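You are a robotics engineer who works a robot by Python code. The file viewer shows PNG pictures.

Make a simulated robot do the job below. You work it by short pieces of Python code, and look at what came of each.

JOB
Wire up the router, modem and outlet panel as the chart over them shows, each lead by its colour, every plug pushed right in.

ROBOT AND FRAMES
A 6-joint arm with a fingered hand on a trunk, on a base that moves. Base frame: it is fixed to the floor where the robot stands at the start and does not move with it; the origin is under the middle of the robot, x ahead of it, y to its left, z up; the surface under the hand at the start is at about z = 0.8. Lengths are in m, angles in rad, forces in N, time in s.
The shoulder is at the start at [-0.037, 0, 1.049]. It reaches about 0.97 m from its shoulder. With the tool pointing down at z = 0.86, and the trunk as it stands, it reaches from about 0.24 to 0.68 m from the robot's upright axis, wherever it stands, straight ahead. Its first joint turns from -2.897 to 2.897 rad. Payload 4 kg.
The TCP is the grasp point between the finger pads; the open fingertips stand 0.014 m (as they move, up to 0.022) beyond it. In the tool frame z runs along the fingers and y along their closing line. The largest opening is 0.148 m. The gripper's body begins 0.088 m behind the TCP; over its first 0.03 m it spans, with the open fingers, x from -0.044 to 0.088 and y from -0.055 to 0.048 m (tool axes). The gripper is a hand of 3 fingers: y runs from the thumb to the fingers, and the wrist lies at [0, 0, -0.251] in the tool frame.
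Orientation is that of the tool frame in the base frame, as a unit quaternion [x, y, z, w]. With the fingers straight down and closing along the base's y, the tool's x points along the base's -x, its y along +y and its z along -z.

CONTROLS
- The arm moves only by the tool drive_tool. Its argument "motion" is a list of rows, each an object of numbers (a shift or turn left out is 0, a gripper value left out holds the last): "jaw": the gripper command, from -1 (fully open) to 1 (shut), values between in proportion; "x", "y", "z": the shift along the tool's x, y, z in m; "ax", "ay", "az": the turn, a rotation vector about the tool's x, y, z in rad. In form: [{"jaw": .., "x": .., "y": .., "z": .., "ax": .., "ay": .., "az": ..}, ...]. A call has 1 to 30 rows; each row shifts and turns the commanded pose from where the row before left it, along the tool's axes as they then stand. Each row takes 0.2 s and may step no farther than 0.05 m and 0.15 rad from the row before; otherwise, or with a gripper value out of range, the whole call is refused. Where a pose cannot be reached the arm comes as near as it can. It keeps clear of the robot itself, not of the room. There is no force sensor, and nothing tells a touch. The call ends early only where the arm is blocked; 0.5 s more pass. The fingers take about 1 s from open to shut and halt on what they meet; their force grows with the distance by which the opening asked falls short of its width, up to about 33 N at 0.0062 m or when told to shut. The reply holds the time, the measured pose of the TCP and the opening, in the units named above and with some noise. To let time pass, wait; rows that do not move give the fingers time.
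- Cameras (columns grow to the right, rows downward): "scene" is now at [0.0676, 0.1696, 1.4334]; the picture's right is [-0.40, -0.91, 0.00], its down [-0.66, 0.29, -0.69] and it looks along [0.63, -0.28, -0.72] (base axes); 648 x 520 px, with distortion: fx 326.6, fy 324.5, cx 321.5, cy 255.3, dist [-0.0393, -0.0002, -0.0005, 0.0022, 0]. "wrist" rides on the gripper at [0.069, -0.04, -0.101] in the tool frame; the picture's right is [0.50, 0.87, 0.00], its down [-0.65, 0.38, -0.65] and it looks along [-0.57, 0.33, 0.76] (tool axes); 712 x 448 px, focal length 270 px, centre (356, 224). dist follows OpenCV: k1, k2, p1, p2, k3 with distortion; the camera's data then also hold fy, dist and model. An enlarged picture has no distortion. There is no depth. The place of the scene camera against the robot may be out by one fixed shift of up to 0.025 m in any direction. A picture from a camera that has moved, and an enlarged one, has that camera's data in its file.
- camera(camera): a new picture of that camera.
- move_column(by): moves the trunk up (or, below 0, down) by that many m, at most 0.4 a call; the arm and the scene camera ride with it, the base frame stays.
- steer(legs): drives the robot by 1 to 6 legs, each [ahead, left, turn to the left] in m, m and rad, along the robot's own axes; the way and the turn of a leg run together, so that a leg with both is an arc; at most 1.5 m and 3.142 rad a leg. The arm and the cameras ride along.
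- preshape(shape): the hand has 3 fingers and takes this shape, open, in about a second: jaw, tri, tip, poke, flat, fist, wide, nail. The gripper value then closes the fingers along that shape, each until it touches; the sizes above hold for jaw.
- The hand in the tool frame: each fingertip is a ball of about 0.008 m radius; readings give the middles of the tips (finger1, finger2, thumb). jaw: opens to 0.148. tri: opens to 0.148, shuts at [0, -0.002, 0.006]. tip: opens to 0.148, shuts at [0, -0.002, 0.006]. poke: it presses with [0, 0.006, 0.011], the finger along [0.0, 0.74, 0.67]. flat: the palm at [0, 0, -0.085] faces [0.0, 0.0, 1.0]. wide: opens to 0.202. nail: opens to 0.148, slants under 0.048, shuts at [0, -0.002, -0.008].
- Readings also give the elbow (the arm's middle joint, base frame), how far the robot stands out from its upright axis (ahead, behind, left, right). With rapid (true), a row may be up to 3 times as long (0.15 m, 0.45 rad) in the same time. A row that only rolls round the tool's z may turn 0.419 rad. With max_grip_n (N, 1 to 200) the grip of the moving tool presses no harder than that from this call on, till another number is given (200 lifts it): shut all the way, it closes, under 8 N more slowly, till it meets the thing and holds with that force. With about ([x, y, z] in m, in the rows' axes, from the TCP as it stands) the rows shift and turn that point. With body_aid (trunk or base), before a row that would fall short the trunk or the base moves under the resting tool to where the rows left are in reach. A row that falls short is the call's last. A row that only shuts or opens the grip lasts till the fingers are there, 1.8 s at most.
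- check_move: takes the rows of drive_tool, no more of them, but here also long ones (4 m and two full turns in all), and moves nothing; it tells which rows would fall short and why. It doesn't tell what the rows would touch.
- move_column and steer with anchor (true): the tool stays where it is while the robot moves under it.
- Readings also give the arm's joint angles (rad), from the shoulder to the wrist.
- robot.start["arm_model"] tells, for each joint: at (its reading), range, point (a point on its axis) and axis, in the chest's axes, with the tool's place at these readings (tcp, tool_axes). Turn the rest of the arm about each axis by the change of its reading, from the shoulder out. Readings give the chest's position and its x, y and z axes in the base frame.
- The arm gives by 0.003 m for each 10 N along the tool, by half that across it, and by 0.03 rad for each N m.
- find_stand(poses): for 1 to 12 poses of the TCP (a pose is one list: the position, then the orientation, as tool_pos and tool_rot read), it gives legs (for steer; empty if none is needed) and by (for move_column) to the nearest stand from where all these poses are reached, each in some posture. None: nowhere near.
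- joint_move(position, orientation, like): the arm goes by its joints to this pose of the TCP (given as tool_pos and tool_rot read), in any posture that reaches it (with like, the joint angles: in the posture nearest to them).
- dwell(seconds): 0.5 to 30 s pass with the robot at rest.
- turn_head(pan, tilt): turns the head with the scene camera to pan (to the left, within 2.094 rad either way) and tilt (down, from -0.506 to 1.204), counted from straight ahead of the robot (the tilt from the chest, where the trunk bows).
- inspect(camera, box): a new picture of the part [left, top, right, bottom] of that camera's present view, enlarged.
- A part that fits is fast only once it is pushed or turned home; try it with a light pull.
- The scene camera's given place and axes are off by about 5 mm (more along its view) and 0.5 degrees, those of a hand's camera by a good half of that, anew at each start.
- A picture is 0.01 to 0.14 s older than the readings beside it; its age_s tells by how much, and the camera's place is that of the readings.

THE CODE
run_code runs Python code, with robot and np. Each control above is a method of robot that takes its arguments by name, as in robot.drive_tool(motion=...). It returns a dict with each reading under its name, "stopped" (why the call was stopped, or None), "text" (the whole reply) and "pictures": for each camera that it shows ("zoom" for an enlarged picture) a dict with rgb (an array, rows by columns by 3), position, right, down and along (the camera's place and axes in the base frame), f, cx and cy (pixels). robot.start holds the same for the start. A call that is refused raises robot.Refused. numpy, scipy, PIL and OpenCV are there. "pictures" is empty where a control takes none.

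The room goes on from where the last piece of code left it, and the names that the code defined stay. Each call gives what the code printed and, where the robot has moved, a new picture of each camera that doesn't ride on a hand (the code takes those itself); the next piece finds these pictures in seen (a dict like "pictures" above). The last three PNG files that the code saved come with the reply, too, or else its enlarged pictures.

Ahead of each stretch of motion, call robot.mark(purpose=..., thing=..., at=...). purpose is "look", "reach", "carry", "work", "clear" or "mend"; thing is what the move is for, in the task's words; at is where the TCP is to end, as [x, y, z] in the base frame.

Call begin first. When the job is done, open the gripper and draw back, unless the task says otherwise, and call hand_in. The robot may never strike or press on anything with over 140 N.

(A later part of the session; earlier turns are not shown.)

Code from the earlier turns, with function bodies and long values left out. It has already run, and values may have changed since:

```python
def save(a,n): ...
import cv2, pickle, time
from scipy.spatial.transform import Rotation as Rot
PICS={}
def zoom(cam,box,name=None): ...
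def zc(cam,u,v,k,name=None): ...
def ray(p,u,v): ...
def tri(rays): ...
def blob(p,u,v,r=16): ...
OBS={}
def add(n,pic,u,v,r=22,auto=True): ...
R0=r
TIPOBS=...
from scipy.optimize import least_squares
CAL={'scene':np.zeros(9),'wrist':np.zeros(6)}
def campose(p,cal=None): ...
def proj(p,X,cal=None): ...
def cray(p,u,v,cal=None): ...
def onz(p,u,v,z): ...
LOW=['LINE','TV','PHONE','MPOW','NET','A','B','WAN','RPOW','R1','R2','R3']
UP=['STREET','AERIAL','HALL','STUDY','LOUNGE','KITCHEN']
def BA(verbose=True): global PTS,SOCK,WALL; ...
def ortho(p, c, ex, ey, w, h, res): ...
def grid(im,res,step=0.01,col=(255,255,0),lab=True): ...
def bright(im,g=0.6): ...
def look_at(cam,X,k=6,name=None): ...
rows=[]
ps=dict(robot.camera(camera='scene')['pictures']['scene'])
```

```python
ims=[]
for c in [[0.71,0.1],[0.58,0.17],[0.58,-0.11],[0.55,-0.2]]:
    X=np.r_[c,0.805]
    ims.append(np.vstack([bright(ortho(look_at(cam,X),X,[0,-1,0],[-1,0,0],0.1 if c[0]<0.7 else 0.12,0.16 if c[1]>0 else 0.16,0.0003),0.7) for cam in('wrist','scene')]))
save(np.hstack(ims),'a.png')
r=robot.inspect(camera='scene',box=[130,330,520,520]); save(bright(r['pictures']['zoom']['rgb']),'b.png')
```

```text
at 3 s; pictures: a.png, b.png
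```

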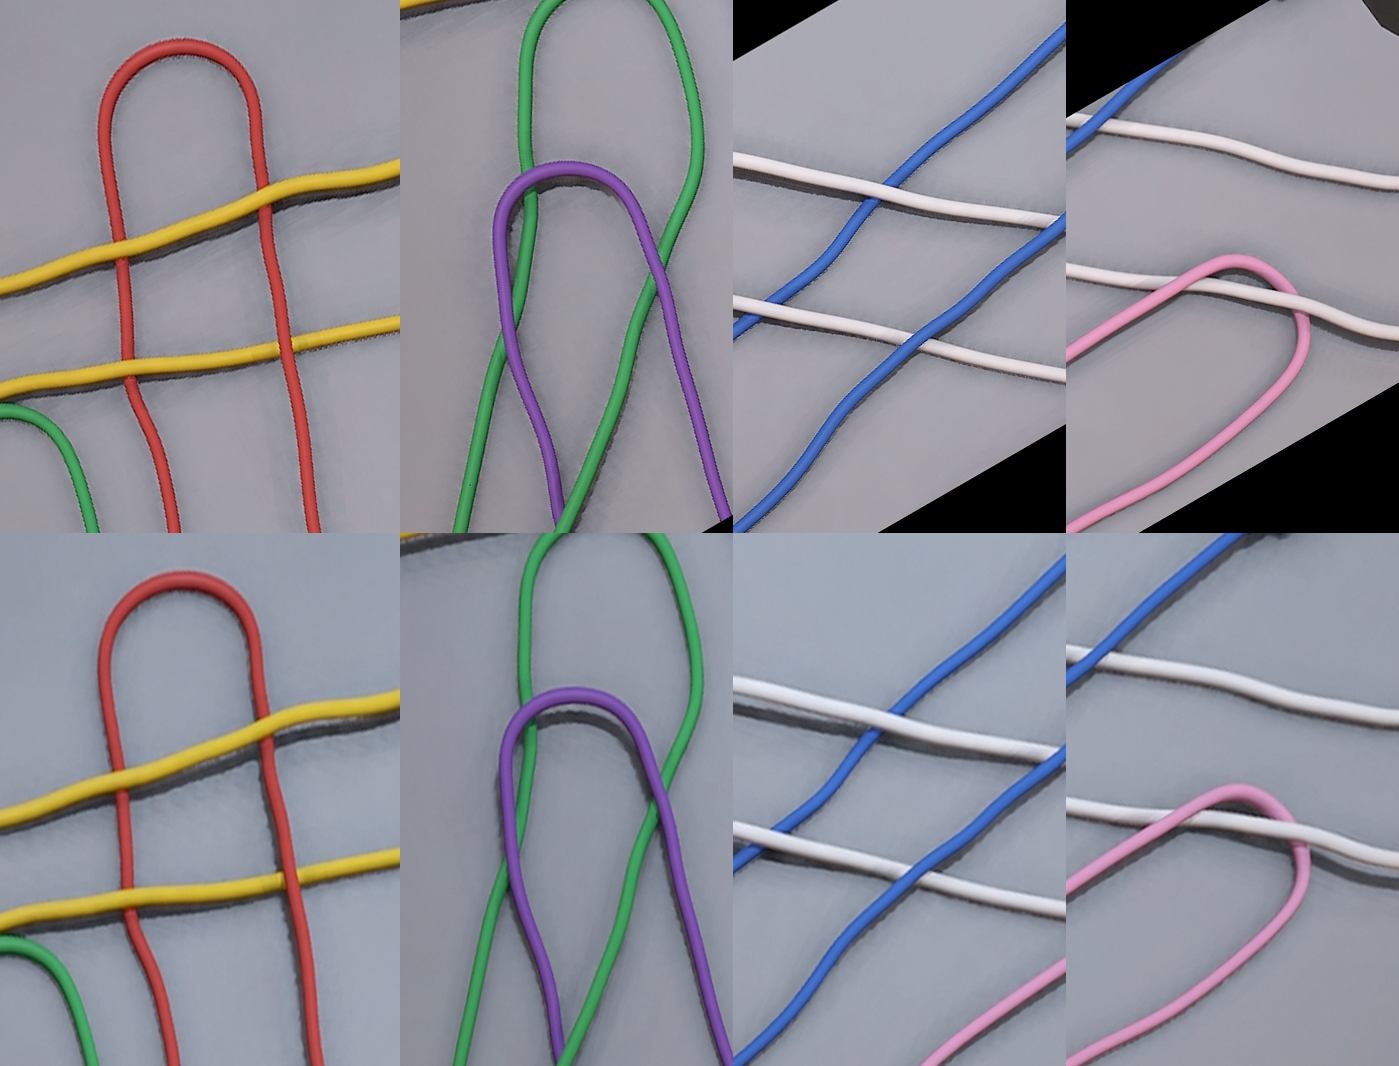

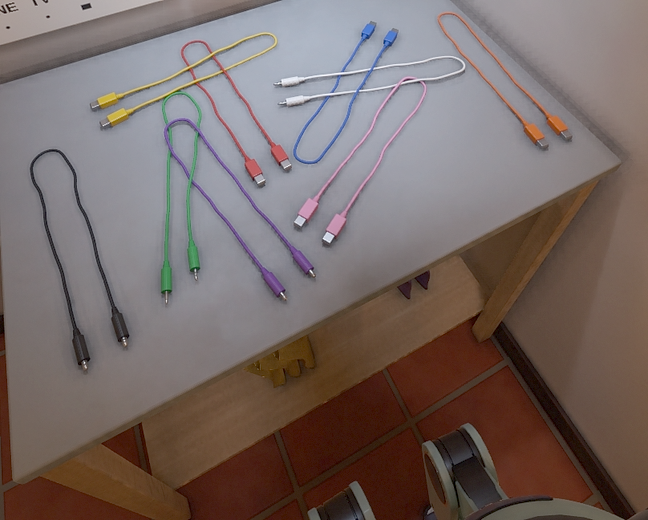

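```python
AM=robot.start['arm_model']; JI=[0,1,3,4,5,6]
QAT=np.array(AM['at'])[JI]; QR=np.array(AM['range'])[JI]; JP=np.array(AM['point'])[JI]; JA=np.array(AM['axis'])[JI]; JA/=np.linalg.norm(JA,axis=1)[:,None]
TA=np.array(AM['tool_axes']).T; TP=np.array(AM['tcp'])
S=dict(R0)
def chest(s=None):
    s=s or S; return np.array(s['chest position']),np.array(s['chest axes']).T
def fk(q,ch=None,pts=False):
    cp,cR=ch or chest(); R=np.eye(3); t=np.zeros(3); P=[];A=[]
    for i in range(6):
        P.append(cp+cR@(R@JP[i]+t)); A.append(cR@R@JA[i])
        Ri=Rot.from_rotvec(JA[i]*(q[i]-QAT[i])).as_matrix(); t=t+R@(JP[i]-Ri@JP[i]); R=R@Ri
    p=cp+cR@(R@TP+t); Rt=cR@R@TA
    return (p,Rt,np.array(P),np.array(A)) if pts else (p,Rt)
def ik(p,R,q0,ch=None):
    q=np.array(q0,float)
    for it in range(100):
        pp,RR,P,A=fk(q,ch,True); e=np.r_[p-pp,0.3*Rot.from_matrix(R@RR.T).as_rotvec()]
        if np.linalg.norm(e)<1e-5: break
        J=np.vstack([np.cross(A,pp-P).T,0.3*A.T]); dq=J.T@np.linalg.solve(J@J.T+1e-5*np.eye(6),e)
        q+=dq*min(1,0.3/np.abs(dq).max())
    return q,np.linalg.norm(e)
def qnow(): return np.array(S['joint angles'])[JI]
print(fk(qnow()))
FANG={'f1':np.radians(30),'f2':np.radians(150),'th':np.radians(270)}
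def plugR(yaw,pitch=0,roll=0): # columns: a (forward), s (left), n (up); pitch>0 nose down
    return Rot.from_euler('ZYX',[yaw,pitch,roll]).as_matrix()
def graspR(t,top='f1'): # tool axes in plug frame
    z=np.array([np.sin(t),0,-np.cos(t)]); u=np.array([np.cos(t),0,np.sin(t)]); v=np.cross(z,u); a=FANG[top]
    return np.array([np.cos(a)*u-np.sin(a)*v,np.sin(a)*u+np.cos(a)*v,z]).T
SOCK['R1']=(SOCK['RPOW']+SOCK['R2'])/2
for t in (40,45,50):
  print('t',t)
  for n in ['LINE','PHONE','NET','A','B','WAN','R1','R3','STREET','HALL','KITCHEN']:
    R=plugR(WALL[4])@graspR(np.radians(t)); p=SOCK[n]-[0.025,0,0]
    q,e=ik(p,R,[0,0.7,0.9,0,0.6,1.0]); print(n,np.round(q,2),round(e,4))
for n,(x,y,yaw) in {'bk':(0.35,0.29,185),'pu':(0.33,0.11,195),'gr':(0.38,0.23,172),'rd':(0.49,0.085,188),'pk':(0.39,0.035,120),'wh':(0.62,-0.03,85),'ye':(0.69,0.25,95),'bl':(0.68,-0.19,-48),'or':(0.385,-0.32,180)}.items():
    q=np.array([0,0.7,0.9,0,1.5,1.0])
    for f in np.linspace(0,1,8):
        R=plugR(np.radians(yaw)*f)@graspR(np.radians(45)*f); q,e=ik(np.array([x,y,0.81]),R,q)
    print(n,np.round(q,2),round(e,4))
```

```text
(array([ 0.3962, -0.0051,  1.244 ]), array([[-1.0001, -0.0008,  0.0019],
       [-0.0009,  1.    ,  0.0001],
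       [-0.0019,  0.0001, -1.0001]]))
t 40
LINE [-0.52  1.14  0.36 -0.48  0.87  1.67] 0.0
PHONE [-0.37  0.87  0.9  -0.47  0.57  1.65] 0.0
NET [-0.2   0.77  1.08 -0.29  0.43  1.39] 0.0
A [-0.07  0.75  1.12 -0.04  0.4   1.09] 0.0
B [0.02 0.75 1.11 0.13 0.41 0.87] 0.0
WAN [0.15 0.8  1.03 0.34 0.47 0.6 ] 0.0
R1 [0.31 0.93 0.78 0.47 0.65 0.41] 0.0
R3 [0.46 1.2  0.25 0.46 0.94 0.41] 0.0242
STREET [-0.33  0.75  0.73 -0.29  0.83  1.42] 0.0
HALL [-0.09  0.65  0.91 -0.05  0.71  1.09] 0.0
KITCHEN [0.27 0.82 0.58 0.31 0.91 0.63] 0.0
t 45
LINE [-0.53  1.02  0.66 -0.66  0.67  1.88] 0.0
PHONE [-0.38  0.83  1.03 -0.68  0.43  1.86] 0.0
NET [-0.21  0.74  1.19 -0.47  0.28  1.58] 0.0
A [-0.07  0.72  1.22 -0.07  0.23  1.11] 0.0
B [0.02 0.72 1.21 0.24 0.25 0.76] 0.0
WAN [0.16 0.76 1.14 0.55 0.33 0.39] 0.0
R1 [0.32 0.88 0.92 0.66 0.51 0.22] 0.0
R3 [0.47 1.16 0.35 0.59 0.82 0.3 ] 0.0032
STREET [-0.34  0.68  0.91 -0.39  0.65  1.52] 0.0
HALL [-0.09  0.59  1.05 -0.06  0.53  1.11] 0.0
KITCHEN [0.28 0.73 0.8  0.42 0.72 0.52] 0.0
t 50
LINE [-0.54  0.97  0.81 -0.9   0.55  2.11] 0.0
PHONE [-0.38  0.8   1.13 -1.02  0.34  2.2 ] 0.0
NET [-0.21  0.72  1.28 -0.96  0.17  2.07] 0.0
A [-0.07  0.7   1.31 -0.2   0.08  1.25] 0.0
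B [0.02 0.71 1.3  0.67 0.11 0.34] 0.0
WAN [ 0.16  0.74  1.23  0.98  0.22 -0.04] 0.0
R1 [ 0.33  0.85  1.03  0.96  0.41 -0.08] 0.0
R3 [0.48 1.09 0.56 0.79 0.67 0.08] 0.0
STREET [-0.34  0.63  1.04 -0.54  0.5   1.67] 0.0
HALL [-0.09  0.55  1.17 -0.09  0.37  1.14] 0.0
KITCHEN [0.29 0.68 0.95 0.57 0.56 0.37] 0.0
bk [-0.49  0.95  1.16  0.22  1.6  -1.74] 0.0
pu [-0.28  0.76  1.57 -0.03  1.43 -2.05] 0.0
gr [-0.33  0.9   1.24  0.28  1.54 -1.72] 0.0
rd [-0.15  1.22  0.55 -0.01  1.99 -2.07] 0.0
pk [ 0.23  0.7   1.7   0.62  1.24 -1.69] 0.0
wh [ 0.31  1.04  0.94  0.85  1.33 -1.11] 0.0
ye [-0.1   1.48 -0.02  0.75  1.51 -0.56] 0.0253
bl [ 0.1   0.84  1.38 -1.35  0.5   2.95] 0.0
or [ 0.49  1.08  0.89 -0.27  1.72 -2.55] 0.0
at 3 s; pictures: none, as the robot has not moved
```

```python
pz=dict(r['pictures']['zoom']);pz['cam']='scene'
print('wheel',onz(pz,465,427,0.13),onz(pz,350,485,0.13),onz(pz,465,427,0.18))
print('leg foot',onz(pz,478,341,0),'skirting',onz(pz,540,420,0),onz(pz,600,515,0))
for z in (0.15,0.25,0.35): print('shelf edge',z,onz(pz,482,312,z),onz(pz,190,487,z))
print('table corners',onz(pz,622,163,0.8),onz(pz,12,480,0.8))
print('far corner',onz(PICS['s2_c'],455,374,0.8))
# wall corner line: intersect with table-height & fit
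for u,v in [(461,368),(478,250),(492,140)]:
    o,d=cray(PICS['s2_c'],u,v); 
    for xw in (0.855,0.865): print(o+d*(xw-o[0])/d[0],end=' ')
    print()
# box geometry
def onface(p,u,v,off=0,up=False):
    o,d=cray(p,u,v); n=np.array([np.cos(WALL[4]),np.sin(WALL[4]),0]); c=np.array([WALL[1] if up else WALL[0],0,0])+off*n
    return o+d*((c-o)@n)/(d@n)
print('modem face',onface(PICS['s2_d'],46,283),onface(PICS['s2_d'],121,403),[onface(PICS['s2_d'],46,240,o) for o in(0.03,0.04,0.05)])
print('panel',onface(PICS['s1_b'],2,160),onface(PICS['s1_b'],20,304))
print('router',onface(PICS['s2_c'],463,182),onface(PICS['s2_c'],449,298))
```

```text
wheel [ 0.1575 -0.2082  0.13  ] [0.1658 0.0515 0.13  ] [ 0.1541 -0.1942  0.18  ]
leg foot [ 0.3049 -0.3773  0.    ] skirting [ 0.1106 -0.4114  0.    ] [-0.0695 -0.4172  0.    ]
shelf edge 0.15 [ 0.3287 -0.3667  0.15  ] [0.2804 0.3365 0.15  ]
shelf edge 0.25 [ 0.3085 -0.326   0.25  ] [0.264  0.3226 0.25  ]
shelf edge 0.35 [ 0.2883 -0.2852  0.35  ] [0.2476 0.3087 0.35  ]
table corners [ 0.2893 -0.4089  0.8   ] [0.2445 0.4011 0.8   ]
far corner [ 0.8447 -0.3792  0.8   ]
[ 0.855  -0.3916  0.7964] [ 0.865  -0.3986  0.7883] 
[ 0.855  -0.3907  0.9103] [ 0.865  -0.3977  0.9037] 
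[ 0.855  -0.3884  1.003 ] [ 0.865  -0.3953  0.9975] 
modem face [0.7741 0.3946 0.9939] [0.7741 0.3942 0.8998] [array([0.8043, 0.3927, 1.0026]), array([0.8141, 0.3958, 0.9969]), array([0.824 , 0.399 , 0.9911])]
panel [0.7823 0.2548 1.1335] [0.7823 0.2557 1.0396]
router [ 0.8173 -0.3423  0.9954] [ 0.8174 -0.3441  0.8982]
at 3 s; pictures: none, as the robot has not moved
```

```python
from scipy.interpolate import CubicSpline, PchipInterpolator
def upd(r):
    global S
    S={k:v for k,v in r.items() if k!='pictures'}; return r
def pose(): return np.array(S['tool_pos']),Rot.from_quat(S['tool_rot']).as_matrix()
def jaw(gap): return float(np.clip(1-2*gap/0.148,-1,1))
def wn(): return np.array([np.cos(WALL[4]),np.sin(WALL[4]),0])
def spheres(q,gap=0.03):
    p,R,P,A=fk(q,None,True); L=[]
    r=gap/2+0.008
    for a in FANG.values():
        e=np.array([np.cos(a),np.sin(a),0])
        L+=[('tip',p+R@(e*r+[0,0,0.006]),0.008),('kn',p+R@(e*(r*0.6+0.027)+[0,0,-0.045]),0.012),('kb',p+R@(e*0.04+[0,0,-0.09]),0.014)]
    L+=[('palm',p+R@[0,0,-0.125],0.052),('palm',p+R@[0,0,-0.18],0.045),('cam',p+R@[0.078,-0.045,-0.113],0.027),('wrist',P[4],0.065)]
    L+=[('fore',P[4]*(1-f)+P[3]*f,0.06) for f in(0.3,0.6,1)]
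    return L
def boxd(X,lo,hi):
    d=np.maximum(np.maximum(lo-X,X-hi),0); return np.linalg.norm(d)
def clear(q,gap=0.03):
    Rw=plugR(WALL[4]); out={}
    for n,X,r in spheres(q,gap):
        Y=(X-[WALL[0],0,0])@Rw
        ds={'table':X[2]-WALL[5],'wall':0.045-Y[0],'right':Y[1]+0.392,'low':boxd(Y,np.array([0,-0.345,WALL[2]-0.028]),np.array([0.05,0.397,WALL[2]+0.07])),'up':boxd(Y,np.array([0,-0.21,WALL[3]-0.028]),np.array([0.05,0.258,WALL[3]+0.07]))}
        for k,d in ds.items():
            if d-r<out.get(k,(9,))[0]: out[k]=(d-r,n)
    return out
def ik_pos(p,qw,q0):
    q=np.r_[q0[:3],qw]
    for it in range(60):
        pp,RR,P,A=fk(q,None,True); e=p-pp
        if np.linalg.norm(e)<1e-5: break
        J=np.cross(A[:3],pp-P[:3]).T; dq=J.T@np.linalg.solve(J@J.T+1e-5*np.eye(3),e); q[:3]+=dq*min(1,0.3/np.abs(dq).max())
    return q,np.linalg.norm(e)
def seg_line(p0,R0_,p1,R1,n=20):
    w=Rot.from_matrix(R0_.T@R1).as_rotvec()
    return [(p0+(p1-p0)*f,R0_@Rot.from_rotvec(w*f).as_matrix()) for f in np.linspace(0,1,n+1)]
def seg_free(p0,R0_,q0,vias,p1,R1,q1,rw=(0,1),n=80):
    # smooth position curve; wrist joints interpolated (no flips)
    W=np.array([p0]+list(vias)+[p1],float); d=np.r_[0,np.cumsum(np.linalg.norm(np.diff(W,axis=0),axis=1)**0.8)]; d/=d[-1]
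    cs=PchipInterpolator(d,W) if len(W)>2 else (lambda s:p0+(p1-p0)*s)
    out=[];q=q0.copy()
    for s in np.linspace(0,1,n+1):
        f=np.clip((s-rw[0])/(rw[1]-rw[0]),0,1); f=0.5*f+0.5*f*f*(3-2*f)
        q,e=ik_pos(cs(s),q0[3:]*(1-f)+q1[3:]*f,q); out.append((np.array(cs(s)),fk(q)[1]))
    # remove model mismatch at both ends
    w0=Rot.from_matrix(out[0][1].T@R0_).as_rotvec(); w1=Rot.from_matrix(out[-1][1].T@R1).as_rotvec()
    return [(p,R@Rot.from_rotvec(w0*(1-s)+w1*s).as_matrix()) for (p,R),s in zip(out,np.linspace(0,1,n+1))]
def resample(path,vp=0.045,vr=0.14,ease=(True,True)):
    m=np.r_[0,np.cumsum([max(np.linalg.norm(b[0]-a[0])/vp,Rot.from_matrix(a[1].T@b[1]).magnitude()/vr,1e-9) for a,b in zip(path,path[1:])])]
    T=m[-1]; pre=[0.35,0.7] if ease[0] else []; post=[0.7,0.35] if ease[1] else []
    if T<2.2: w=np.ones(int(np.ceil(T-1e-6)) or 1)
    else: w=np.array(pre+[1]*max(int(np.ceil(T-sum(pre+post))),0)+post)
    ts=np.cumsum(w)/w.sum()*T; out=[]
    for t in ts:
        i=min(np.searchsorted(m,t,side='right')-1,len(m)-2); f=(t-m[i])/(m[i+1]-m[i]); a,b=path[i],path[i+1]
        out.append((a[0]+(b[0]-a[0])*f,a[1]@Rot.from_rotvec(Rot.from_matrix(a[1].T@b[1]).as_rotvec()*f).as_matrix()))
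    return out
def torows(poses,jaws=None,start=None):
    p,R=start or pose(); rows=[]
    for i,(p1,R1) in enumerate(poses):
        d=R.T@(p1-p); w=Rot.from_matrix(R.T@R1).as_rotvec()
        row=dict(x=float(d[0]),y=float(d[1]),z=float(d[2]),ax=float(w[0]),ay=float(w[1]),az=float(w[2]))
        if jaws is not None and jaws[i] is not None: row['jaw']=float(jaws[i])
        rows.append(row); p,R=p1,R1
    return rows
def vet(poses,gap=0.03,show=False):
    q=qnow(); best={}; mx=0; me=0; lim=9
    for i,(p,R) in enumerate(poses):
        q1,e=ik(p,R,q); mx=max(mx,np.abs(q1-q).max()); q=q1; me=max(me,e); lim=min(lim,(q-QR[:,0]).min(),(QR[:,1]-q).min())
        for k,v in clear(q,gap).items():
            if v[0]<best.get(k,(9,))[0]: best[k]=(round(float(v[0]),3),v[1],i)
        if show: print(i,p,np.round(q,2))
    print('rows',len(poses),'maxdq %.2f ikerr %.4f limit %.2f'%(mx,me,lim),'q_end',np.round(q,2),best); return q
def brief(tp=None,tR=None):
    p,R=pose(); s='t %.1f pos %s gap %s q %s stopped %s'%(S['time'],p,S['finger_gap'],np.round(qnow(),2),S['stopped'])
    if tp is not None: s+=' | err mm %s rot %s'%(np.round((p-tp)*1000,1),np.round(Rot.from_matrix(R@tR.T).as_rotvec(),4))
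    print(s)
def run(poses,jaws=None,**kw):
    rows=torows(poses,jaws)
    for i in range(0,len(rows),30):
        r=upd(robot.drive_tool(motion=rows[i:i+30],**kw))
        if r['stopped']: print(r['text']); break
    brief(*poses[-1]); return r
robot.mark(purpose='reach',thing='yellow lead',at=[0.451,-0.005,1.244])
r=upd(robot.steer(legs=[[0.055,0,0]])); print(r['text'])
```

```text
time: 3.9
tool_pos: [0.4517, -0.005, 1.2433]
tool_rot: [0.0, 1.0, -0.001, 0.0]
finger_gap: 0.1479
shape: jaw
fingertips: [[0.0713, 0.0409, 0.0064], [-0.0711, 0.0409, 0.0059], [-0.0001, -0.0817, 0.0059]]
joint angles: [0.016, -0.026, 0.0, 1.29, 0.003, 1.696, -1.587]
elbow: [0.115, 0.0001, 1.4109]
trunk travel left (down, up): [-0.2, 0.117]
robot x, y, heading: [0.057, -0.0016, -0.003]
stands out: [0.479, 0.308, 0.358, 0.26]
chest position: [-0.0112, 0.0003, 1.054]
chest axes: [[0.9837, 0.0, -0.1796], [0.0, 1.0, 0.0], [0.1796, 0.0, 0.9837]]
head pan, tilt: [-0.4, 0.778]
at 4 s; pictures: scene
```

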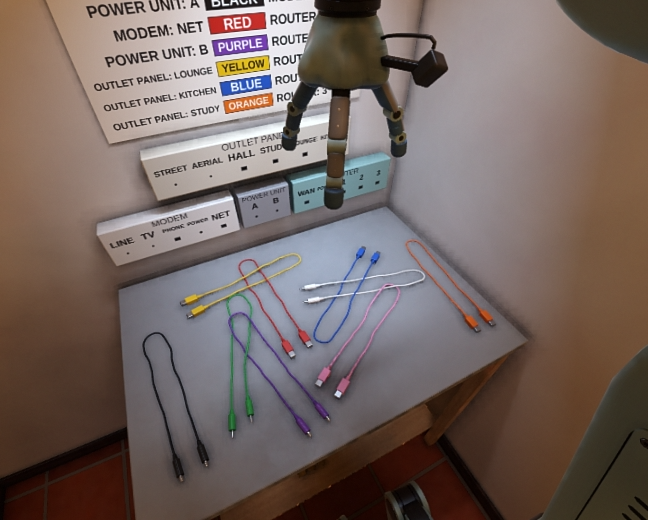

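```python
RECT={'PHONE','NET','WAN','R1','R2','R3','HALL','STUDY','LOUNGE','KITCHEN'}
FILLED=set(); cnt=[0]
def snap(cam):
    p=dict(robot.camera(camera=cam)['pictures'][cam]);p['cam']=cam; return p
def findsock(p,X,rect,half=0.016,res=0.0001):
    ex=-plugR(WALL[4])[:,1]; ey=np.array([0,0,-1.])
    im=ortho(p,X,ex,ey,2*half,2*half,res); g=cv2.GaussianBlur(im.astype(np.float32).mean(2),(0,0),1.0)
    bg=np.percentile(g,70); lo=np.percentile(g,0.7)
    if bg-lo<15: return None,im
    m=(g<(bg+lo)/2).astype(np.uint8); n,l,st,ce=cv2.connectedComponentsWithStats(m); N=g.shape[0]; best=None
    for k in range(1,n):
        x,y,w,h,a=st[k]; w*=res*1000;h*=res*1000;a*=(res*1000)**2
        if x==0 or y==0 or x+st[k][2]>=N or y+st[k][3]>=N: continue
        ok=(11.5<w<15.5 and 7.5<h<11.5 and a>0.86*w*h) if rect else (3.5<w<8 and abs(w-h)<0.9 and 0.70<a/(w*h)<0.86)
        if ok: best=(X+ex*(ce[k][0]-N/2)*res+ey*(ce[k][1]-N/2)*res,w,h)
    return best,im
def scan(cam,names=None,quiet=False,reg=True):
    p0=snap(cam); H,W=p0['rgb'].shape[:2]; out={}
    for n in names or LOW+UP:
        if n in FILLED: continue
        X=SOCK[n]; o,R=campose(p0); z=((X-o)@R)[2]
        if z<0.03: continue
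        u,v=proj(p0,X)
        if not(8<u<W-8 and 8<v<H-8): continue
        p=zc(cam,u,v,min(6,max(2,0.45*448/(p0['f']*0.032/z)*1.6)))
        b,im=findsock(p,X,n in RECT)
        if b is None: continue
        out[n]=b
        if reg:
            cnt[0]+=1; nm='%s%d_%d'%(cam[0],int(S['time']*10),cnt[0]); PICS[nm]={k:v for k,v in p.items() if k!='rgb'}
            OBS.setdefault(n,[]).append((nm,*proj(p,b[0])))
        if not quiet: print(cam,n,'d mm',np.round((b[0]-X)*1000,2),'size %.1f %.1f'%b[1:])
    return out
scan('scene');scan('wrist');BA(False);print(CAL,WALL)
SOCK.setdefault('R1',(SOCK['RPOW']+SOCK['R2'])/2)
X=np.array([0.675,0.26,0.8135]); ims=[]
for cam in('wrist','scene'): ims.append(grid(bright(ortho(look_at(cam,X),X,[0,-1,0],[-1,0,0],0.1,0.1,0.0002)),0.0002,0.01))
save(np.hstack(ims),'a.png')
```

```text
scene LINE d mm [ 0.01 -0.2   0.3 ] size 5.2 5.0
scene TV d mm [ 0.01 -0.18  0.3 ] size 5.2 5.0
scene PHONE d mm [ 0.   -0.05  0.3 ] size 13.4 9.7
scene MPOW d mm [-0.    0.02  0.33] size 7.0 7.0
scene NET d mm [ 0.   -0.07  0.21] size 13.4 9.6
scene A d mm [-0.    0.02  0.42] size 6.6 6.5
scene B d mm [-0.    0.04  0.32] size 6.6 6.5
scene WAN d mm [-0.01  0.18  0.25] size 13.1 9.2
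scene R2 d mm [ 0.   -0.01  0.3 ] size 13.2 9.1
scene R3 d mm [-0.02  0.26  0.28] size 13.0 9.1
scene STREET d mm [ 0.01 -0.14  0.2 ] size 4.9 4.7
scene AERIAL d mm [ 0.01 -0.17  0.2 ] size 4.8 4.7
scene HALL d mm [ 0.   -0.05  0.09] size 13.4 9.3
scene STUDY d mm [-0.01  0.12  0.17] size 13.4 9.3
scene LOUNGE d mm [-0.    0.    0.25] size 13.3 9.3
wrist LINE d mm [ 0.05 -0.82  3.57] size 5.2 5.0
wrist TV d mm [ 0.04 -0.64  3.37] size 5.2 5.1
wrist PHONE d mm [ 0.03 -0.51  3.31] size 13.5 9.7
wrist MPOW d mm [ 0.02 -0.33  3.25] size 7.1 7.1
wrist NET d mm [ 0.01 -0.15  3.19] size 13.4 9.6
wrist A d mm [-0.01  0.23  3.25] size 6.6 6.7
wrist B d mm [-0.02  0.38  3.21] size 6.7 6.6
wrist WAN d mm [-0.05  0.77  3.15] size 13.0 9.0
wrist RPOW d mm [-0.06  0.98  3.07] size 6.8 6.6
wrist AERIAL d mm [ 0.   -0.08  2.64] size 4.9 4.8
wrist HALL d mm [-0.01  0.12  2.48] size 13.2 9.2
wrist STUDY d mm [-0.02  0.4   2.45] size 13.1 9.2
wrist LOUNGE d mm [-0.04  0.65  2.44] size 13.1 9.2
{'scene': array([ 0.0016,  0.0008,  0.0068,  0.0031, -0.001 , -0.0026, -0.0076, -0.0086,  0.006 ]), 'wrist': array([ 0.0009, -0.0019,  0.0033, -0.0104, -0.0041, -0.0048])} [0.8099 0.8089 0.919  1.0612 0.0612 0.7892]
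at 4 s; pictures: a.png
```

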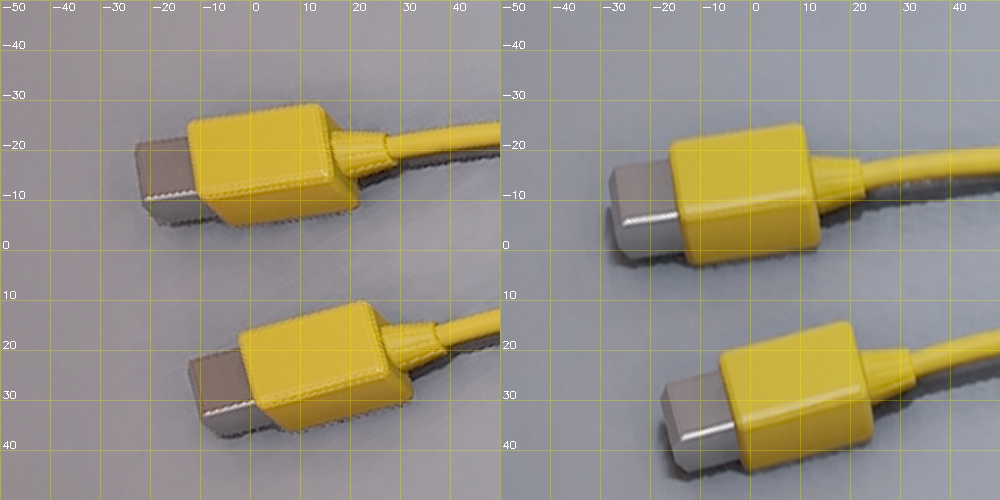

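```python
for k in ['w_a','w_d']+[k for k in PICS if k.startswith('w39')][:3]: print(k,{a:PICS[k][a] for a in('position','right','down','along')})
for i in range(3):
    p=snap('wrist'); print(p['position'],p['along'],p['right'])
    o=scan('wrist',['NET','WAN'],reg=False)
r=robot.camera(camera='wrist');print(r['text'])
BA(True)
```

```text
w_a {'position': array([ 0.3279, -0.0449,  1.3446]), 'right': array([-0.5003,  0.8659,  0.0005]), 'down': array([0.656 , 0.3787, 0.6529]), 'along': array([ 0.5651,  0.327 , -0.7574])}
w_d {'position': array([ 0.3279, -0.0449,  1.3446]), 'right': array([-0.5003,  0.8659,  0.0005]), 'down': array([0.656 , 0.3787, 0.6529]), 'along': array([ 0.5651,  0.327 , -0.7574])}
w39_16 {'position': array([ 0.3846, -0.0445,  1.3451]), 'right': array([-0.5001,  0.866 ,  0.0009]), 'down': array([0.6559, 0.378 , 0.6534]), 'along': array([ 0.5655,  0.3273, -0.757 ])}
w39_17 {'position': array([ 0.3846, -0.0445,  1.3451]), 'right': array([-0.5001,  0.866 ,  0.0009]), 'down': array([0.6559, 0.378 , 0.6534]), 'along': array([ 0.5655,  0.3273, -0.757 ])}
w39_18 {'position': array([ 0.3846, -0.0445,  1.3451]), 'right': array([-0.5001,  0.866 ,  0.0009]), 'down': array([0.6559, 0.378 , 0.6534]), 'along': array([ 0.5655,  0.3273, -0.757 ])}
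[ 0.3846 -0.0445  1.3451] [ 0.5655  0.3273 -0.757 ] [-0.5001  0.866   0.0009]
wrist NET d mm [-0.01  0.13  0.53] size 13.7 9.7
wrist WAN d mm [-0.01  0.18  0.49] size 13.3 9.2
[ 0.3846 -0.0445  1.3451] [ 0.5655  0.3273 -0.757 ] [-0.5001  0.866   0.0009]
wrist NET d mm [-0.01  0.13  0.53] size 13.7 9.7
wrist WAN d mm [-0.01  0.18  0.49] size 13.3 9.2
[ 0.3846 -0.0445  1.3451] [ 0.5655  0.3273 -0.757 ] [-0.5001  0.866   0.0009]
wrist NET d mm [-0.01  0.12  0.53] size 13.7 9.7
wrist WAN d mm [-0.01  0.18  0.49] size 13.3 9.2
taken
cost 53.40240512039323 211
{'scene': array([ 0.0016,  0.0008,  0.0068,  0.0031, -0.001 , -0.0026, -0.0076, -0.0086,  0.006 ]), 'wrist': array([ 0.0009, -0.0019,  0.0033, -0.0104, -0.0041, -0.0048])}
xl,xu,zl,zu,yaw,zt [0.8099 0.8089 0.919  1.0612 0.0612 0.7892] [0.0031 0.003  0.0029 0.0024 0.0021 0.0033]
LINE [0.7875 0.3656 0.919 ] [[-0.1, -0.1], [0.3, 1.4], [0.1, 0.6], [-0.1, -0.4], [-0.3, -1.6]]
TV [0.791 0.309 0.919] [[-0.1, -0.1], [0.3, 1.4], [0.2, 0.5], [-0.2, -0.4], [-0.3, -1.3]]
PHONE [0.7945 0.2524 0.919 ] [[-0.1, -0.1], [0.4, 1.4], [0.2, 0.6], [-0.1, -0.4], [-0.2, -1.2]]
MPOW [0.7979 0.1958 0.919 ] [[-0.1, -0.1], [0.3, 1.4], [0.2, 0.5], [-0.1, -0.4], [-0.2, -1.1]]
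NET [0.8014 0.1392 0.919 ] [[-0.0, -0.1], [0.3, 1.4], [0.3, 0.5], [-0.4, -0.5], [-0.3, -1.1]]
A [0.8067 0.0532 0.919 ] [[-0.0, -0.2], [0.2, 1.4], [-0.3, -0.2], [-0.3, -1.3]]
B [ 0.8101 -0.0034  0.919 ] [[0.0, -0.1], [0.2, 1.2], [0.3, 0.4], [-0.4, -0.4], [-0.1, -1.2]]
WAN [ 0.8154 -0.0894  0.919 ] [[-0.0, -0.1], [0.3, 1.2], [0.3, 0.4], [-0.2, -0.6], [-0.1, -1.2]]
RPOW [ 0.8189 -0.1461  0.919 ] [[-0.1, -0.1], [0.2, 1.3], [0.4, 0.4], [-0.0, -1.0]]
R2 [ 0.8258 -0.2596  0.919 ] [[0.6, 0.3], [-0.4, -0.5]]
R3 [ 0.8293 -0.3162  0.919 ] [[-0.1, -0.1], [0.5, 0.3], [-0.3, -0.6]]
STREET [0.7958 0.2144 1.0612] [[0.1, 0.1], [0.3, 0.6], [-0.2, -0.2]]
AERIAL [0.8004 0.1387 1.0612] [[0.1, 0.2], [0.1, 2.4], [0.3, 0.6], [-0.5, -0.1], [-0.4, -0.3]]
HALL [0.8051 0.063  1.0612] [[0.2, 0.1], [0.2, 2.3], [0.5, 0.6], [-0.3, -0.4], [-0.2, -0.0]]
STUDY [ 0.8097 -0.0129  1.0612] [[0.1, 0.2], [0.3, 2.2], [0.5, 0.6], [0.0, -0.3], [0.0, -0.1]]
LOUNGE [ 0.8144 -0.0888  1.0612] [[0.1, 2.2], [0.1, -0.1], [-0.0, -0.4]]
KITCHEN [ 0.819  -0.1643  1.0612] [[-0.2, 0.3], [0.3, 0.6]]
pu1 [0.2993 0.1033 0.7946] [[0.7, 0.5], [1.1, -0.2]]
gr1 [0.3486 0.2362 0.7945] [[0.8, 1.0], [1.3, 0.0]]
gr2 [0.362  0.1976 0.7943] [[1.5, 0.2], [0.7, -1.2]]
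bk2 [0.3206 0.286  0.7946] [[0.7, 2.9], [2.5, 0.8]]
pk1 [0.3484 0.0276 0.8004] [[-0.2, 0.7], [0.7, 0.9]]
pk2 [0.3843 0.0531 0.8004] [[-0.2, 1.0], [1.0, 1.3]]
rd1 [0.4757 0.0397 0.8003] [[-0.2, 1.1], [0.9, 1.5]]
rd2 [0.4665 0.0826 0.7999] [[0.2, 2.1], [2.4, 1.3]]
wh1 [0.5879 0.0127 0.795 ] [[-1.1, 0.8], [-0.1, 3.6]]
[-1.2917  0.6459]
[3.2948 0.9247]
[-7.1549  1.3439]
[2.111  4.1971]
at 4 s; pictures: 114_zoom.png, 117_zoom.png, 118_zoom.png
```

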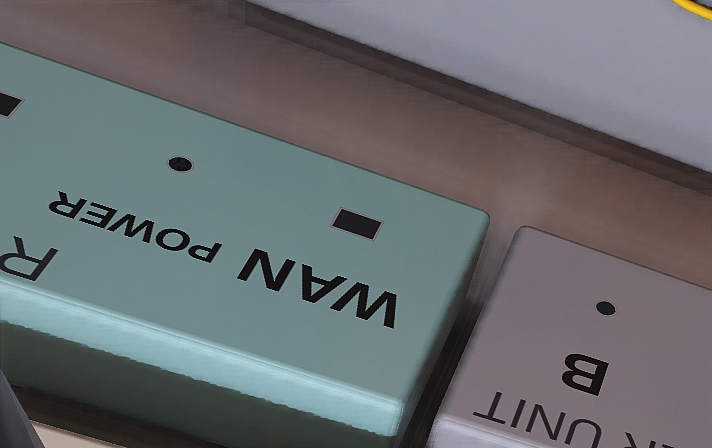

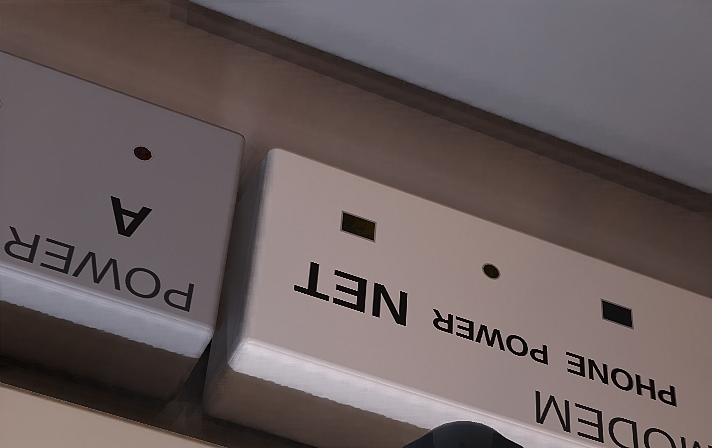

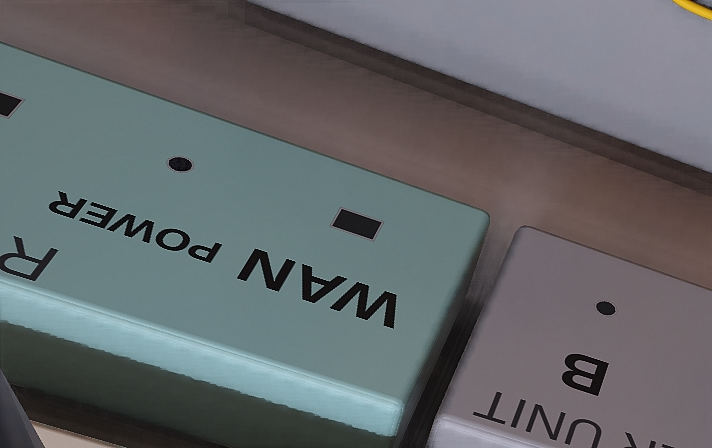

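```python
from scipy.sparse import lil_matrix
def gkey(p): return (p['cam'],)+tuple(np.round(p['position'],4))+tuple(np.round(p['along'],4))
GD={}
def campose(p,cal=None,g=None):
    cal=cal or CAL
    R=np.array([p['right'],p['down'],p['along']]).T
    U,_,Vt=np.linalg.svd(R); R=U@Vt
    o=np.array(p['position'],float); c=cal[p['cam']]
    o=o+R@c[:3]
    if p['cam']=='scene': o=o+c[6:9]
    R=R@Rot.from_rotvec(c[3:6]).as_matrix()
    g=GD.get(gkey(p)) if g is None else g
    if g is not None: o=o+g[:3]; R=Rot.from_rotvec(g[3:]).as_matrix()@R
    return o,R
SIG={'wrist':(0.0006,0.0015),'scene':(0.0006,0.001)}
def BA(verbose=True):
    global SOCK,PTS,WALL
    socks=[n for n in LOW+UP if n in OBS]; free=[n for n in OBS if n not in LOW+UP]; names=socks+free
    keys=[];gp=[]; rec=[]
    for n,o in OBS.items():
        for pic,u,v in o:
            p=PICS[pic]; k=gkey(p)
            if k not in keys: keys.append(k); gp.append(p)
            rec.append((names.index(n),keys.index(k),(u-p['cx'])/p['f'],(v-p['cy'])/p['f'],p['f'],n in socks))
    fixed=[]
    for pic,u,v,X in TIPOBS:
        p=PICS[pic]; fixed.append(X); rec.append((len(names)+len(fixed)-1,keys.index(gkey(p)),(u-p['cx'])/p['f'],(v-p['cy'])/p['f'],p['f'],-1))
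    rec=np.array(rec,float); pi=rec[:,0].astype(int); gi=rec[:,1].astype(int)
    GO=np.array([p['position'] for p in gp],float); GR=Rot.from_matrix(np.array([np.array([p['right'],p['down'],p['along']]).T for p in gp])); isS=np.array([p['cam']=='scene' for p in gp])
    sg=np.array([[SIG[p['cam']][0]]*3+[SIG[p['cam']][1]]*3 for p in gp]); k0=21+len(socks); k1=k0+3*len(free); isL=np.array([n in LOW for n in socks])
    hz=np.array([0.0065 if n[:2] in('pu','gr','bk','wh') else 0.0108 if n[:2] in('pk','rd') else np.nan for n in free]); okz=~np.isnan(hz)
    def pts(x):
        y=x[21:k0]; return np.vstack([np.c_[np.where(isL,x[15],x[16])-np.tan(x[19])*y,y,np.where(isL,x[17],x[18])],x[k0:k1].reshape(-1,3),np.array(fixed)])
    def rp(x):
        g=x[k1:].reshape(-1,6); c=np.where(isS[:,None],x[:6],x[9:15])
        o=GO+GR.apply(c[:,:3])+isS[:,None]*x[6:9]+g[:,:3]; R=Rot.from_rotvec(g[:,3:])*GR*Rot.from_rotvec(c[:,3:])
        q=R[gi].inv().apply(pts(x)[pi]-o[gi]); return (q[:,:2]/q[:,2:]-rec[:,2:4]),q[:,2]
    def res(x):
        e,z=rp(x); s=np.where(rec[:,5]==1,np.hypot(0.3/rec[:,4],0.00005/z),np.where(rec[:,5]==0,2/rec[:,4],6/rec[:,4]))
        return np.r_[(e/s[:,None]).ravel(),x[:3]/0.004,x[3:6]/0.006,x[6:9]/0.014,x[9:12]/0.002,x[12:15]/0.004,((x[k0:k1].reshape(-1,3)[:,2]-x[20]-hz)/0.001)[okz],(x[16]-x[15])/0.002,(x[k1:].reshape(-1,6)/sg).ravel()]
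    x0=np.r_[CAL['scene'],CAL['wrist'],WALL,[SOCK[n][1] for n in socks],np.concatenate([PTS[n] if n in PTS else tri([cray(PICS[a],u,v) for a,u,v in OBS[n]])[0] for n in free]),np.concatenate([GD.get(k,np.zeros(6)) for k in keys])]
    s=least_squares(res,x0,x_scale=0.001,loss='soft_l1',f_scale=2,max_nfev=40); x=s.x
    CAL['scene']=x[:9].copy();CAL['wrist']=x[9:15].copy(); WALL=x[15:21].copy(); P=pts(x); PTS={n:P[i] for i,n in enumerate(names)}; SOCK={n:PTS[n] for n in socks}
    SOCK.setdefault('R1',(SOCK['RPOW']+SOCK['R2'])/2)
    for k,g in zip(keys,x[k1:].reshape(-1,6)): GD[k]=g.copy()
    sd=np.sqrt(np.diag(np.linalg.inv(s.jac.T@s.jac)))
    print('cost %.1f n %d'%(s.cost,len(s.fun)),'WALL',WALL,'sd',sd[15:21]); print('wrist',CAL['wrist'],'sd',sd[9:15],'scene',CAL['scene'])
    if verbose:
        e,z=rp(x)
        for i,k in enumerate(keys):
            m=(gi==i)&(rec[:,5]==1); print(k[0],np.array(k[1:4]),np.round(GD[k]*1000,2),m.sum(),'rms mm %.3f'%(np.sqrt(np.mean((e[m]*z[m,None])**2))*1000 if m.any() else 0))
BA()
X=np.array([0.675,0.26,WALL[5]+0.013]); ims=[]
for cam in('wrist','scene'): ims.append(grid(bright(ortho(look_at(cam,X),X,[0,-1,0],[-1,0,0],0.1,0.1,0.0002)),0.0002,0.01))
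save(np.hstack(ims),'a.png')
```

```text
cost 10.7 n 241 WALL [0.8016 0.802  0.923  1.0631 0.0585 0.7966] sd [0.005  0.0049 0.0041 0.0029 0.0025 0.005 ]
wrist [ 0.0014  0.0017  0.0021 -0.0018 -0.0008  0.    ] sd [0.0018 0.0011 0.0018 0.0026 0.002  0.0022] scene [ 0.0016  0.0017  0.0042  0.0005  0.0006 -0.0019 -0.0035 -0.0099  0.0049]
scene [0.0914 0.1742 1.4905] [ 0.14 -0.15  0.13 -0.12 -0.38  0.22] 15 rms mm 0.031
wrist [ 0.3279 -0.0449  1.3446] [ 0.25  0.25  0.36  0.47 -1.01 -0.02] 13 rms mm 0.029
scene [0.0701 0.1703 1.4364] [-0.14  0.08 -0.05  0.05  0.18 -0.17] 15 rms mm 0.029
scene [0.1261 0.1703 1.4364] [-0.    0.06 -0.07 -0.04  0.22 -0.01] 15 rms mm 0.044
wrist [ 0.3846 -0.0445  1.3451] [-0.12 -0.03 -0.41 -0.41  0.73 -0.05] 13 rms mm 0.036
at 4 s; pictures: a.png
```

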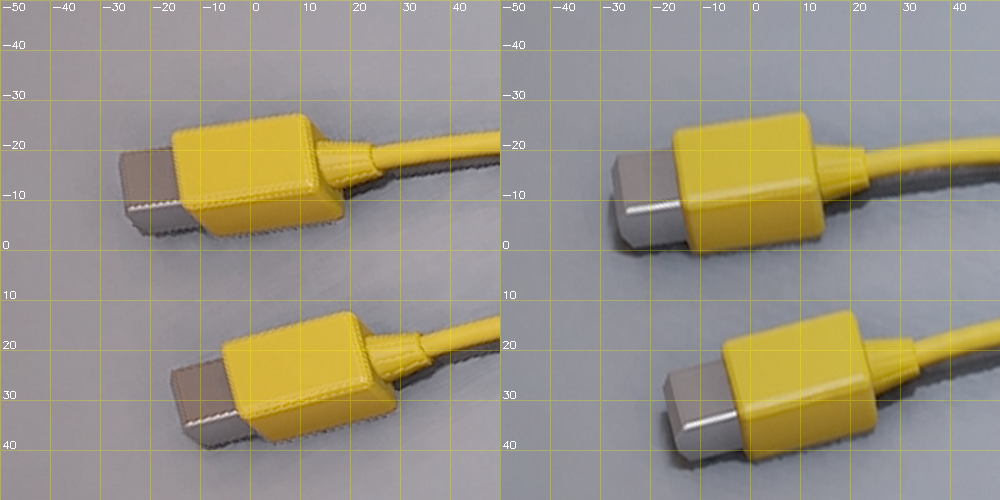

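```python
T45=np.radians(45); ETOP=np.array([np.cos(FANG['f1']),np.sin(FANG['f1']),0])
def grasp_pose(C,yaw,w,t=T45,back=0.008,h=0.003,roll=0,top='f1',ztip=0.006):
    Rp=plugR(yaw,0,roll); R=Rp@graspR(t,top); rf=(w/2+0.008)/0.866; e=np.array([np.cos(FANG[top]),np.sin(FANG[top]),0])
    P=np.asarray(C)-back*Rp[:,0]+h*Rp[:,2]
    return P-R@(-0.5*rf*e+[0,0,ztip]),R
def solve_pick(p,R,yaw):
    q=np.array([-np.arctan2(p[1],p[0]),0.7,0.9,0,1.5,1.0])
    w=Rot.from_matrix((plugR(yaw)@graspR(0)).T@R).as_rotvec()
    for f in np.linspace(0,1,10): q,e=ik(p,plugR(yaw*f)@graspR(0)@Rot.from_rotvec(w*f).as_matrix(),q)
    return q,e
C=np.array([0.693,0.262,WALL[5]+0.0065]); yaw=np.radians(98)
gp,gR=grasp_pose(C,yaw,0.0165); hp=gp+[0,0,0.05]
print(solve_pick(gp,gR,yaw)); q1,e=solve_pick(hp,gR,yaw)
poses=resample(seg_free(*pose(),qnow(),[[0.64,0.21,0.98]],hp,gR,q1,rw=(0,0.9)))
vet(poses)
rows=torows(poses); print(robot.check_move(motion=rows)['text'])
```

```text
(array([-0.115 ,  1.158 ,  0.6469,  0.8029,  1.2947, -0.8356]), np.float64(5.139681393618333e-06))
rows 14 maxdq 0.11 ikerr 0.0000 limit 0.31 q_end [-0.12  1.07  0.67  0.79  1.33 -0.79] {'table': (0.05, 'tip', 13), 'wall': (0.058, 'wrist', 13), 'right': (0.347, 'cam', 0), 'low': (0.029, 'wrist', 13), 'up': (0.013, 'wrist', 13)}
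every row is in reach
fingertips at the last pose, as now bent (base frame): [[0.684, 0.318, 0.921], [0.767, 0.242, 0.834], [0.626, 0.223, 0.834]]
at 4 s; pictures: scene
```

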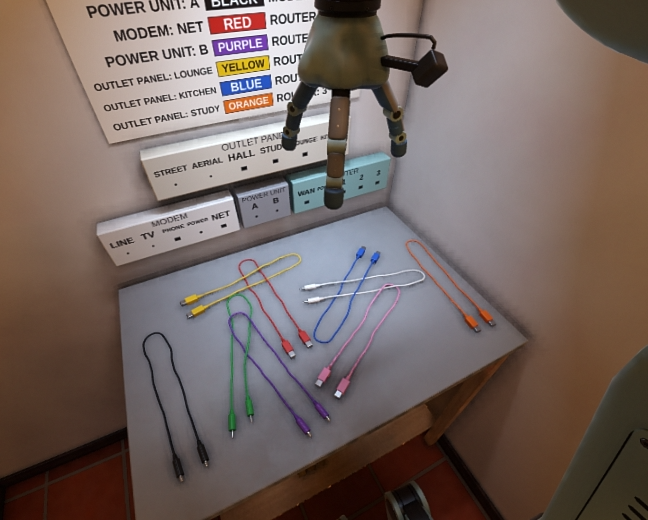

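```python
hp=gp+[-0.008,0,0.045]; q1,e=solve_pick(hp,gR,yaw)
poses=resample(seg_free(*pose(),qnow(),[[0.63,0.21,0.98]],hp,gR,q1,rw=(0,0.9))); vet(poses)
robot.mark(purpose='reach',thing='yellow lead, first plug',at=gp.tolist())
n=len(poses); r=run(poses,[-1+(jaw(0.034)+1)*min(1,(i+1)/8) for i in range(n)]); print(r['text'])
p=snap('wrist'); save(p['rgb'],'a.png')
save(look_at('wrist',C,3)['rgb'],'b.png')
save(zoom('scene',[100,0,400,200])['rgb'],'c.png')
```

```text
rows 14 maxdq 0.11 ikerr 0.0000 limit 0.32 q_end [-0.12  1.04  0.76  0.8   1.3  -0.83] {'table': (0.045, 'tip', 13), 'wall': (0.066, 'wrist', 13), 'right': (0.348, 'cam', 0), 'low': (0.033, 'wrist', 13), 'up': (0.021, 'wrist', 13)}
t 7.2 pos [0.6847 0.2568 0.8605] gap 0.0345 q [-0.12  1.05  0.75  0.8   1.3  -0.83] stopped None | err mm [-1.1  0.4 -1.4] rot [0.0027 0.0006 0.0017]
time: 7.2
tool_pos: [0.6847, 0.2568, 0.8605]
tool_rot: [0.404, 0.83, 0.318, -0.215]
finger_gap: 0.0345
shape: jaw
fingertips: [[0.0211, 0.0114, 0.0065], [-0.0203, 0.0122, 0.0061], [0.001, -0.0249, 0.0057]]
joint angles: [-0.119, 1.047, 0.0, 0.752, 0.805, 1.3, -0.831]
elbow: [0.3809, 0.0424, 1.1373]
joints allow a turn about the tool's z of: [3.84, -2.094]
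trunk travel left (down, up): [-0.2, 0.117]
robot x, y, heading: [0.0572, -0.0016, -0.003]
stands out: [0.705, 0.309, 0.358, 0.26]
chest position: [-0.0121, 0.0009, 1.0539]
chest axes: [[0.9839, 0.0, -0.1788], [0.0, 1.0, -0.0001], [0.1788, 0.0001, 0.9839]]
head pan, tilt: [-0.4, 0.778]
at 7 s; pictures: scene, a.png, b.png, c.png
```

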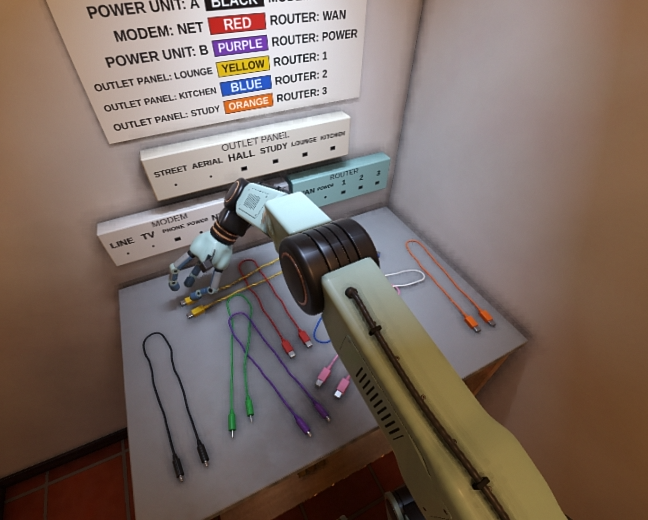

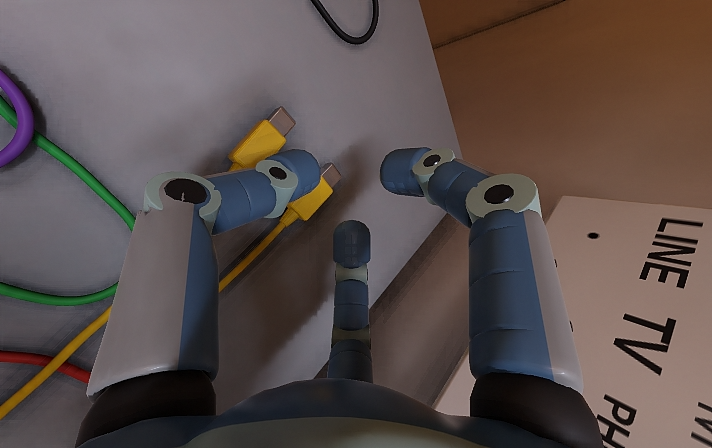

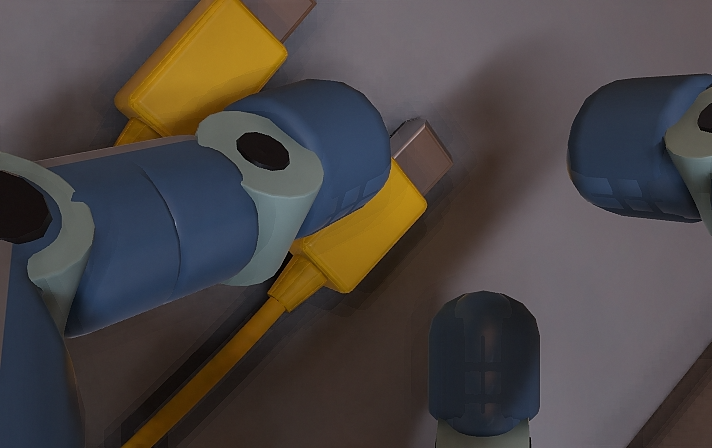

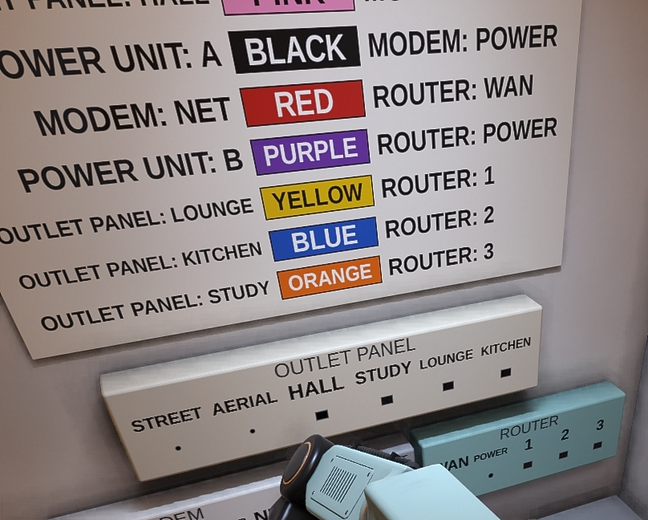

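```python
scan('wrist');scan('scene',quiet=True);BA()
pw=snap('wrist'); tp,tR=pose()
def totool(X): 
    tp,tR=pose(); return (np.asarray(X)-tp)@tR
def fingerpt(p,u,v,f,off):
    o,d=cray(p,u,v); o=totool(o); d=d@pose()[1]; a=FANG[f]; e=np.array([np.cos(a),np.sin(a),0]); n=np.array([-np.sin(a),np.cos(a),0]); n=n*np.sign(n@o)
    X=o+d*(off-o@n)/(d@n); return np.round([X@e,X[2]],4)
for off in(0.009,0.011):
    print('f1',fingerpt(pw,500,192,'f1',off),fingerpt(pw,432,161,'f1',off),'th',fingerpt(pw,182,190,'th',off),fingerpt(pw,277,172,'th',off))
print(totool(pw['position']),totool(campose(pw)[0]))
Xs=[tp+tR@np.array(f) for f in S['fingertips']]
z=look_at('scene',tp+[0,-0.03,0.03],6); im=z['rgb'].copy()
for X in Xs:
    u,v=proj(z,X); cv2.circle(im,(int(u),int(v)),int(0.008*z['f']/((X-campose(z)[0])@campose(z)[1][:,2])),(255,0,0),1)
save(im,'a.png')
z=look_at('wrist',tp,2.5); im=z['rgb'].copy()
for X in Xs:
    u,v=proj(z,X); cv2.circle(im,(int(u),int(v)),int(0.008*z['f']/((X-campose(z)[0])@campose(z)[1][:,2])),(255,0,0),1)
save(bright(im),'b.png')
X=np.array([0.675,0.26,WALL[5]+0.013]); ims=[]
for cam in('wrist','scene'): ims.append(grid(bright(ortho(look_at(cam,X,2 if cam=='wrist' else 6),X,[0,-1,0],[-1,0,0],0.1,0.1,0.0002)),0.0002,0.01))
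save(np.hstack(ims),'c.png')
```

```text
wrist LINE d mm [-0.1   1.7   0.44] size 5.0 4.9
cost 12.2 n 283 WALL [0.7997 0.8001 0.9246 1.0642 0.0589 0.7986] sd [0.0034 0.0033 0.0019 0.0016 0.0023 0.0027]
wrist [ 0.0021  0.0019  0.0019 -0.0018 -0.0004 -0.0002] sd [0.0015 0.001  0.0015 0.0023 0.0018 0.0021] scene [ 0.0017  0.0021  0.0042  0.0004  0.0002 -0.0021 -0.003  -0.0101  0.0051]
scene [0.0914 0.1742 1.4905] [ 0.16 -0.13  0.12  0.03 -0.4   0.28] 15 rms mm 0.036
wrist [ 0.3279 -0.0449  1.3446] [ 0.26  0.26  0.35  0.44 -1.    0.06] 13 rms mm 0.032
scene [0.0701 0.1703 1.4364] [-0.03  0.04 -0.08 -0.01  0.06 -0.12] 15 rms mm 0.034
scene [0.1261 0.1703 1.4364] [-0.04  0.05 -0.05 -0.1   0.16  0.03] 15 rms mm 0.040
wrist [ 0.3846 -0.0445  1.3451] [-0.25 -0.   -0.41 -0.42  0.81  0.04] 13 rms mm 0.038
wrist [0.6245 0.2039 0.9602] [ 0.07 -0.07 -0.03 -0.05  0.02 -0.14] 1 rms mm 0.001
scene [0.1253 0.1704 1.4364] [-0.09  0.02  0.02 -0.03  0.23 -0.05] 14 rms mm 0.036
f1 [ 0.0532 -0.0411] [ 0.0407 -0.0118] th [ 0.055  -0.0413] [ 0.0349 -0.0145]
f1 [ 0.0527 -0.0433] [ 0.0407 -0.0151] th [ 0.0543 -0.0434] [ 0.0349 -0.0176]
[ 0.0679 -0.0382 -0.1014] [ 0.0666 -0.035  -0.1012]
at 7 s; pictures: a.png, b.png, c.png
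```

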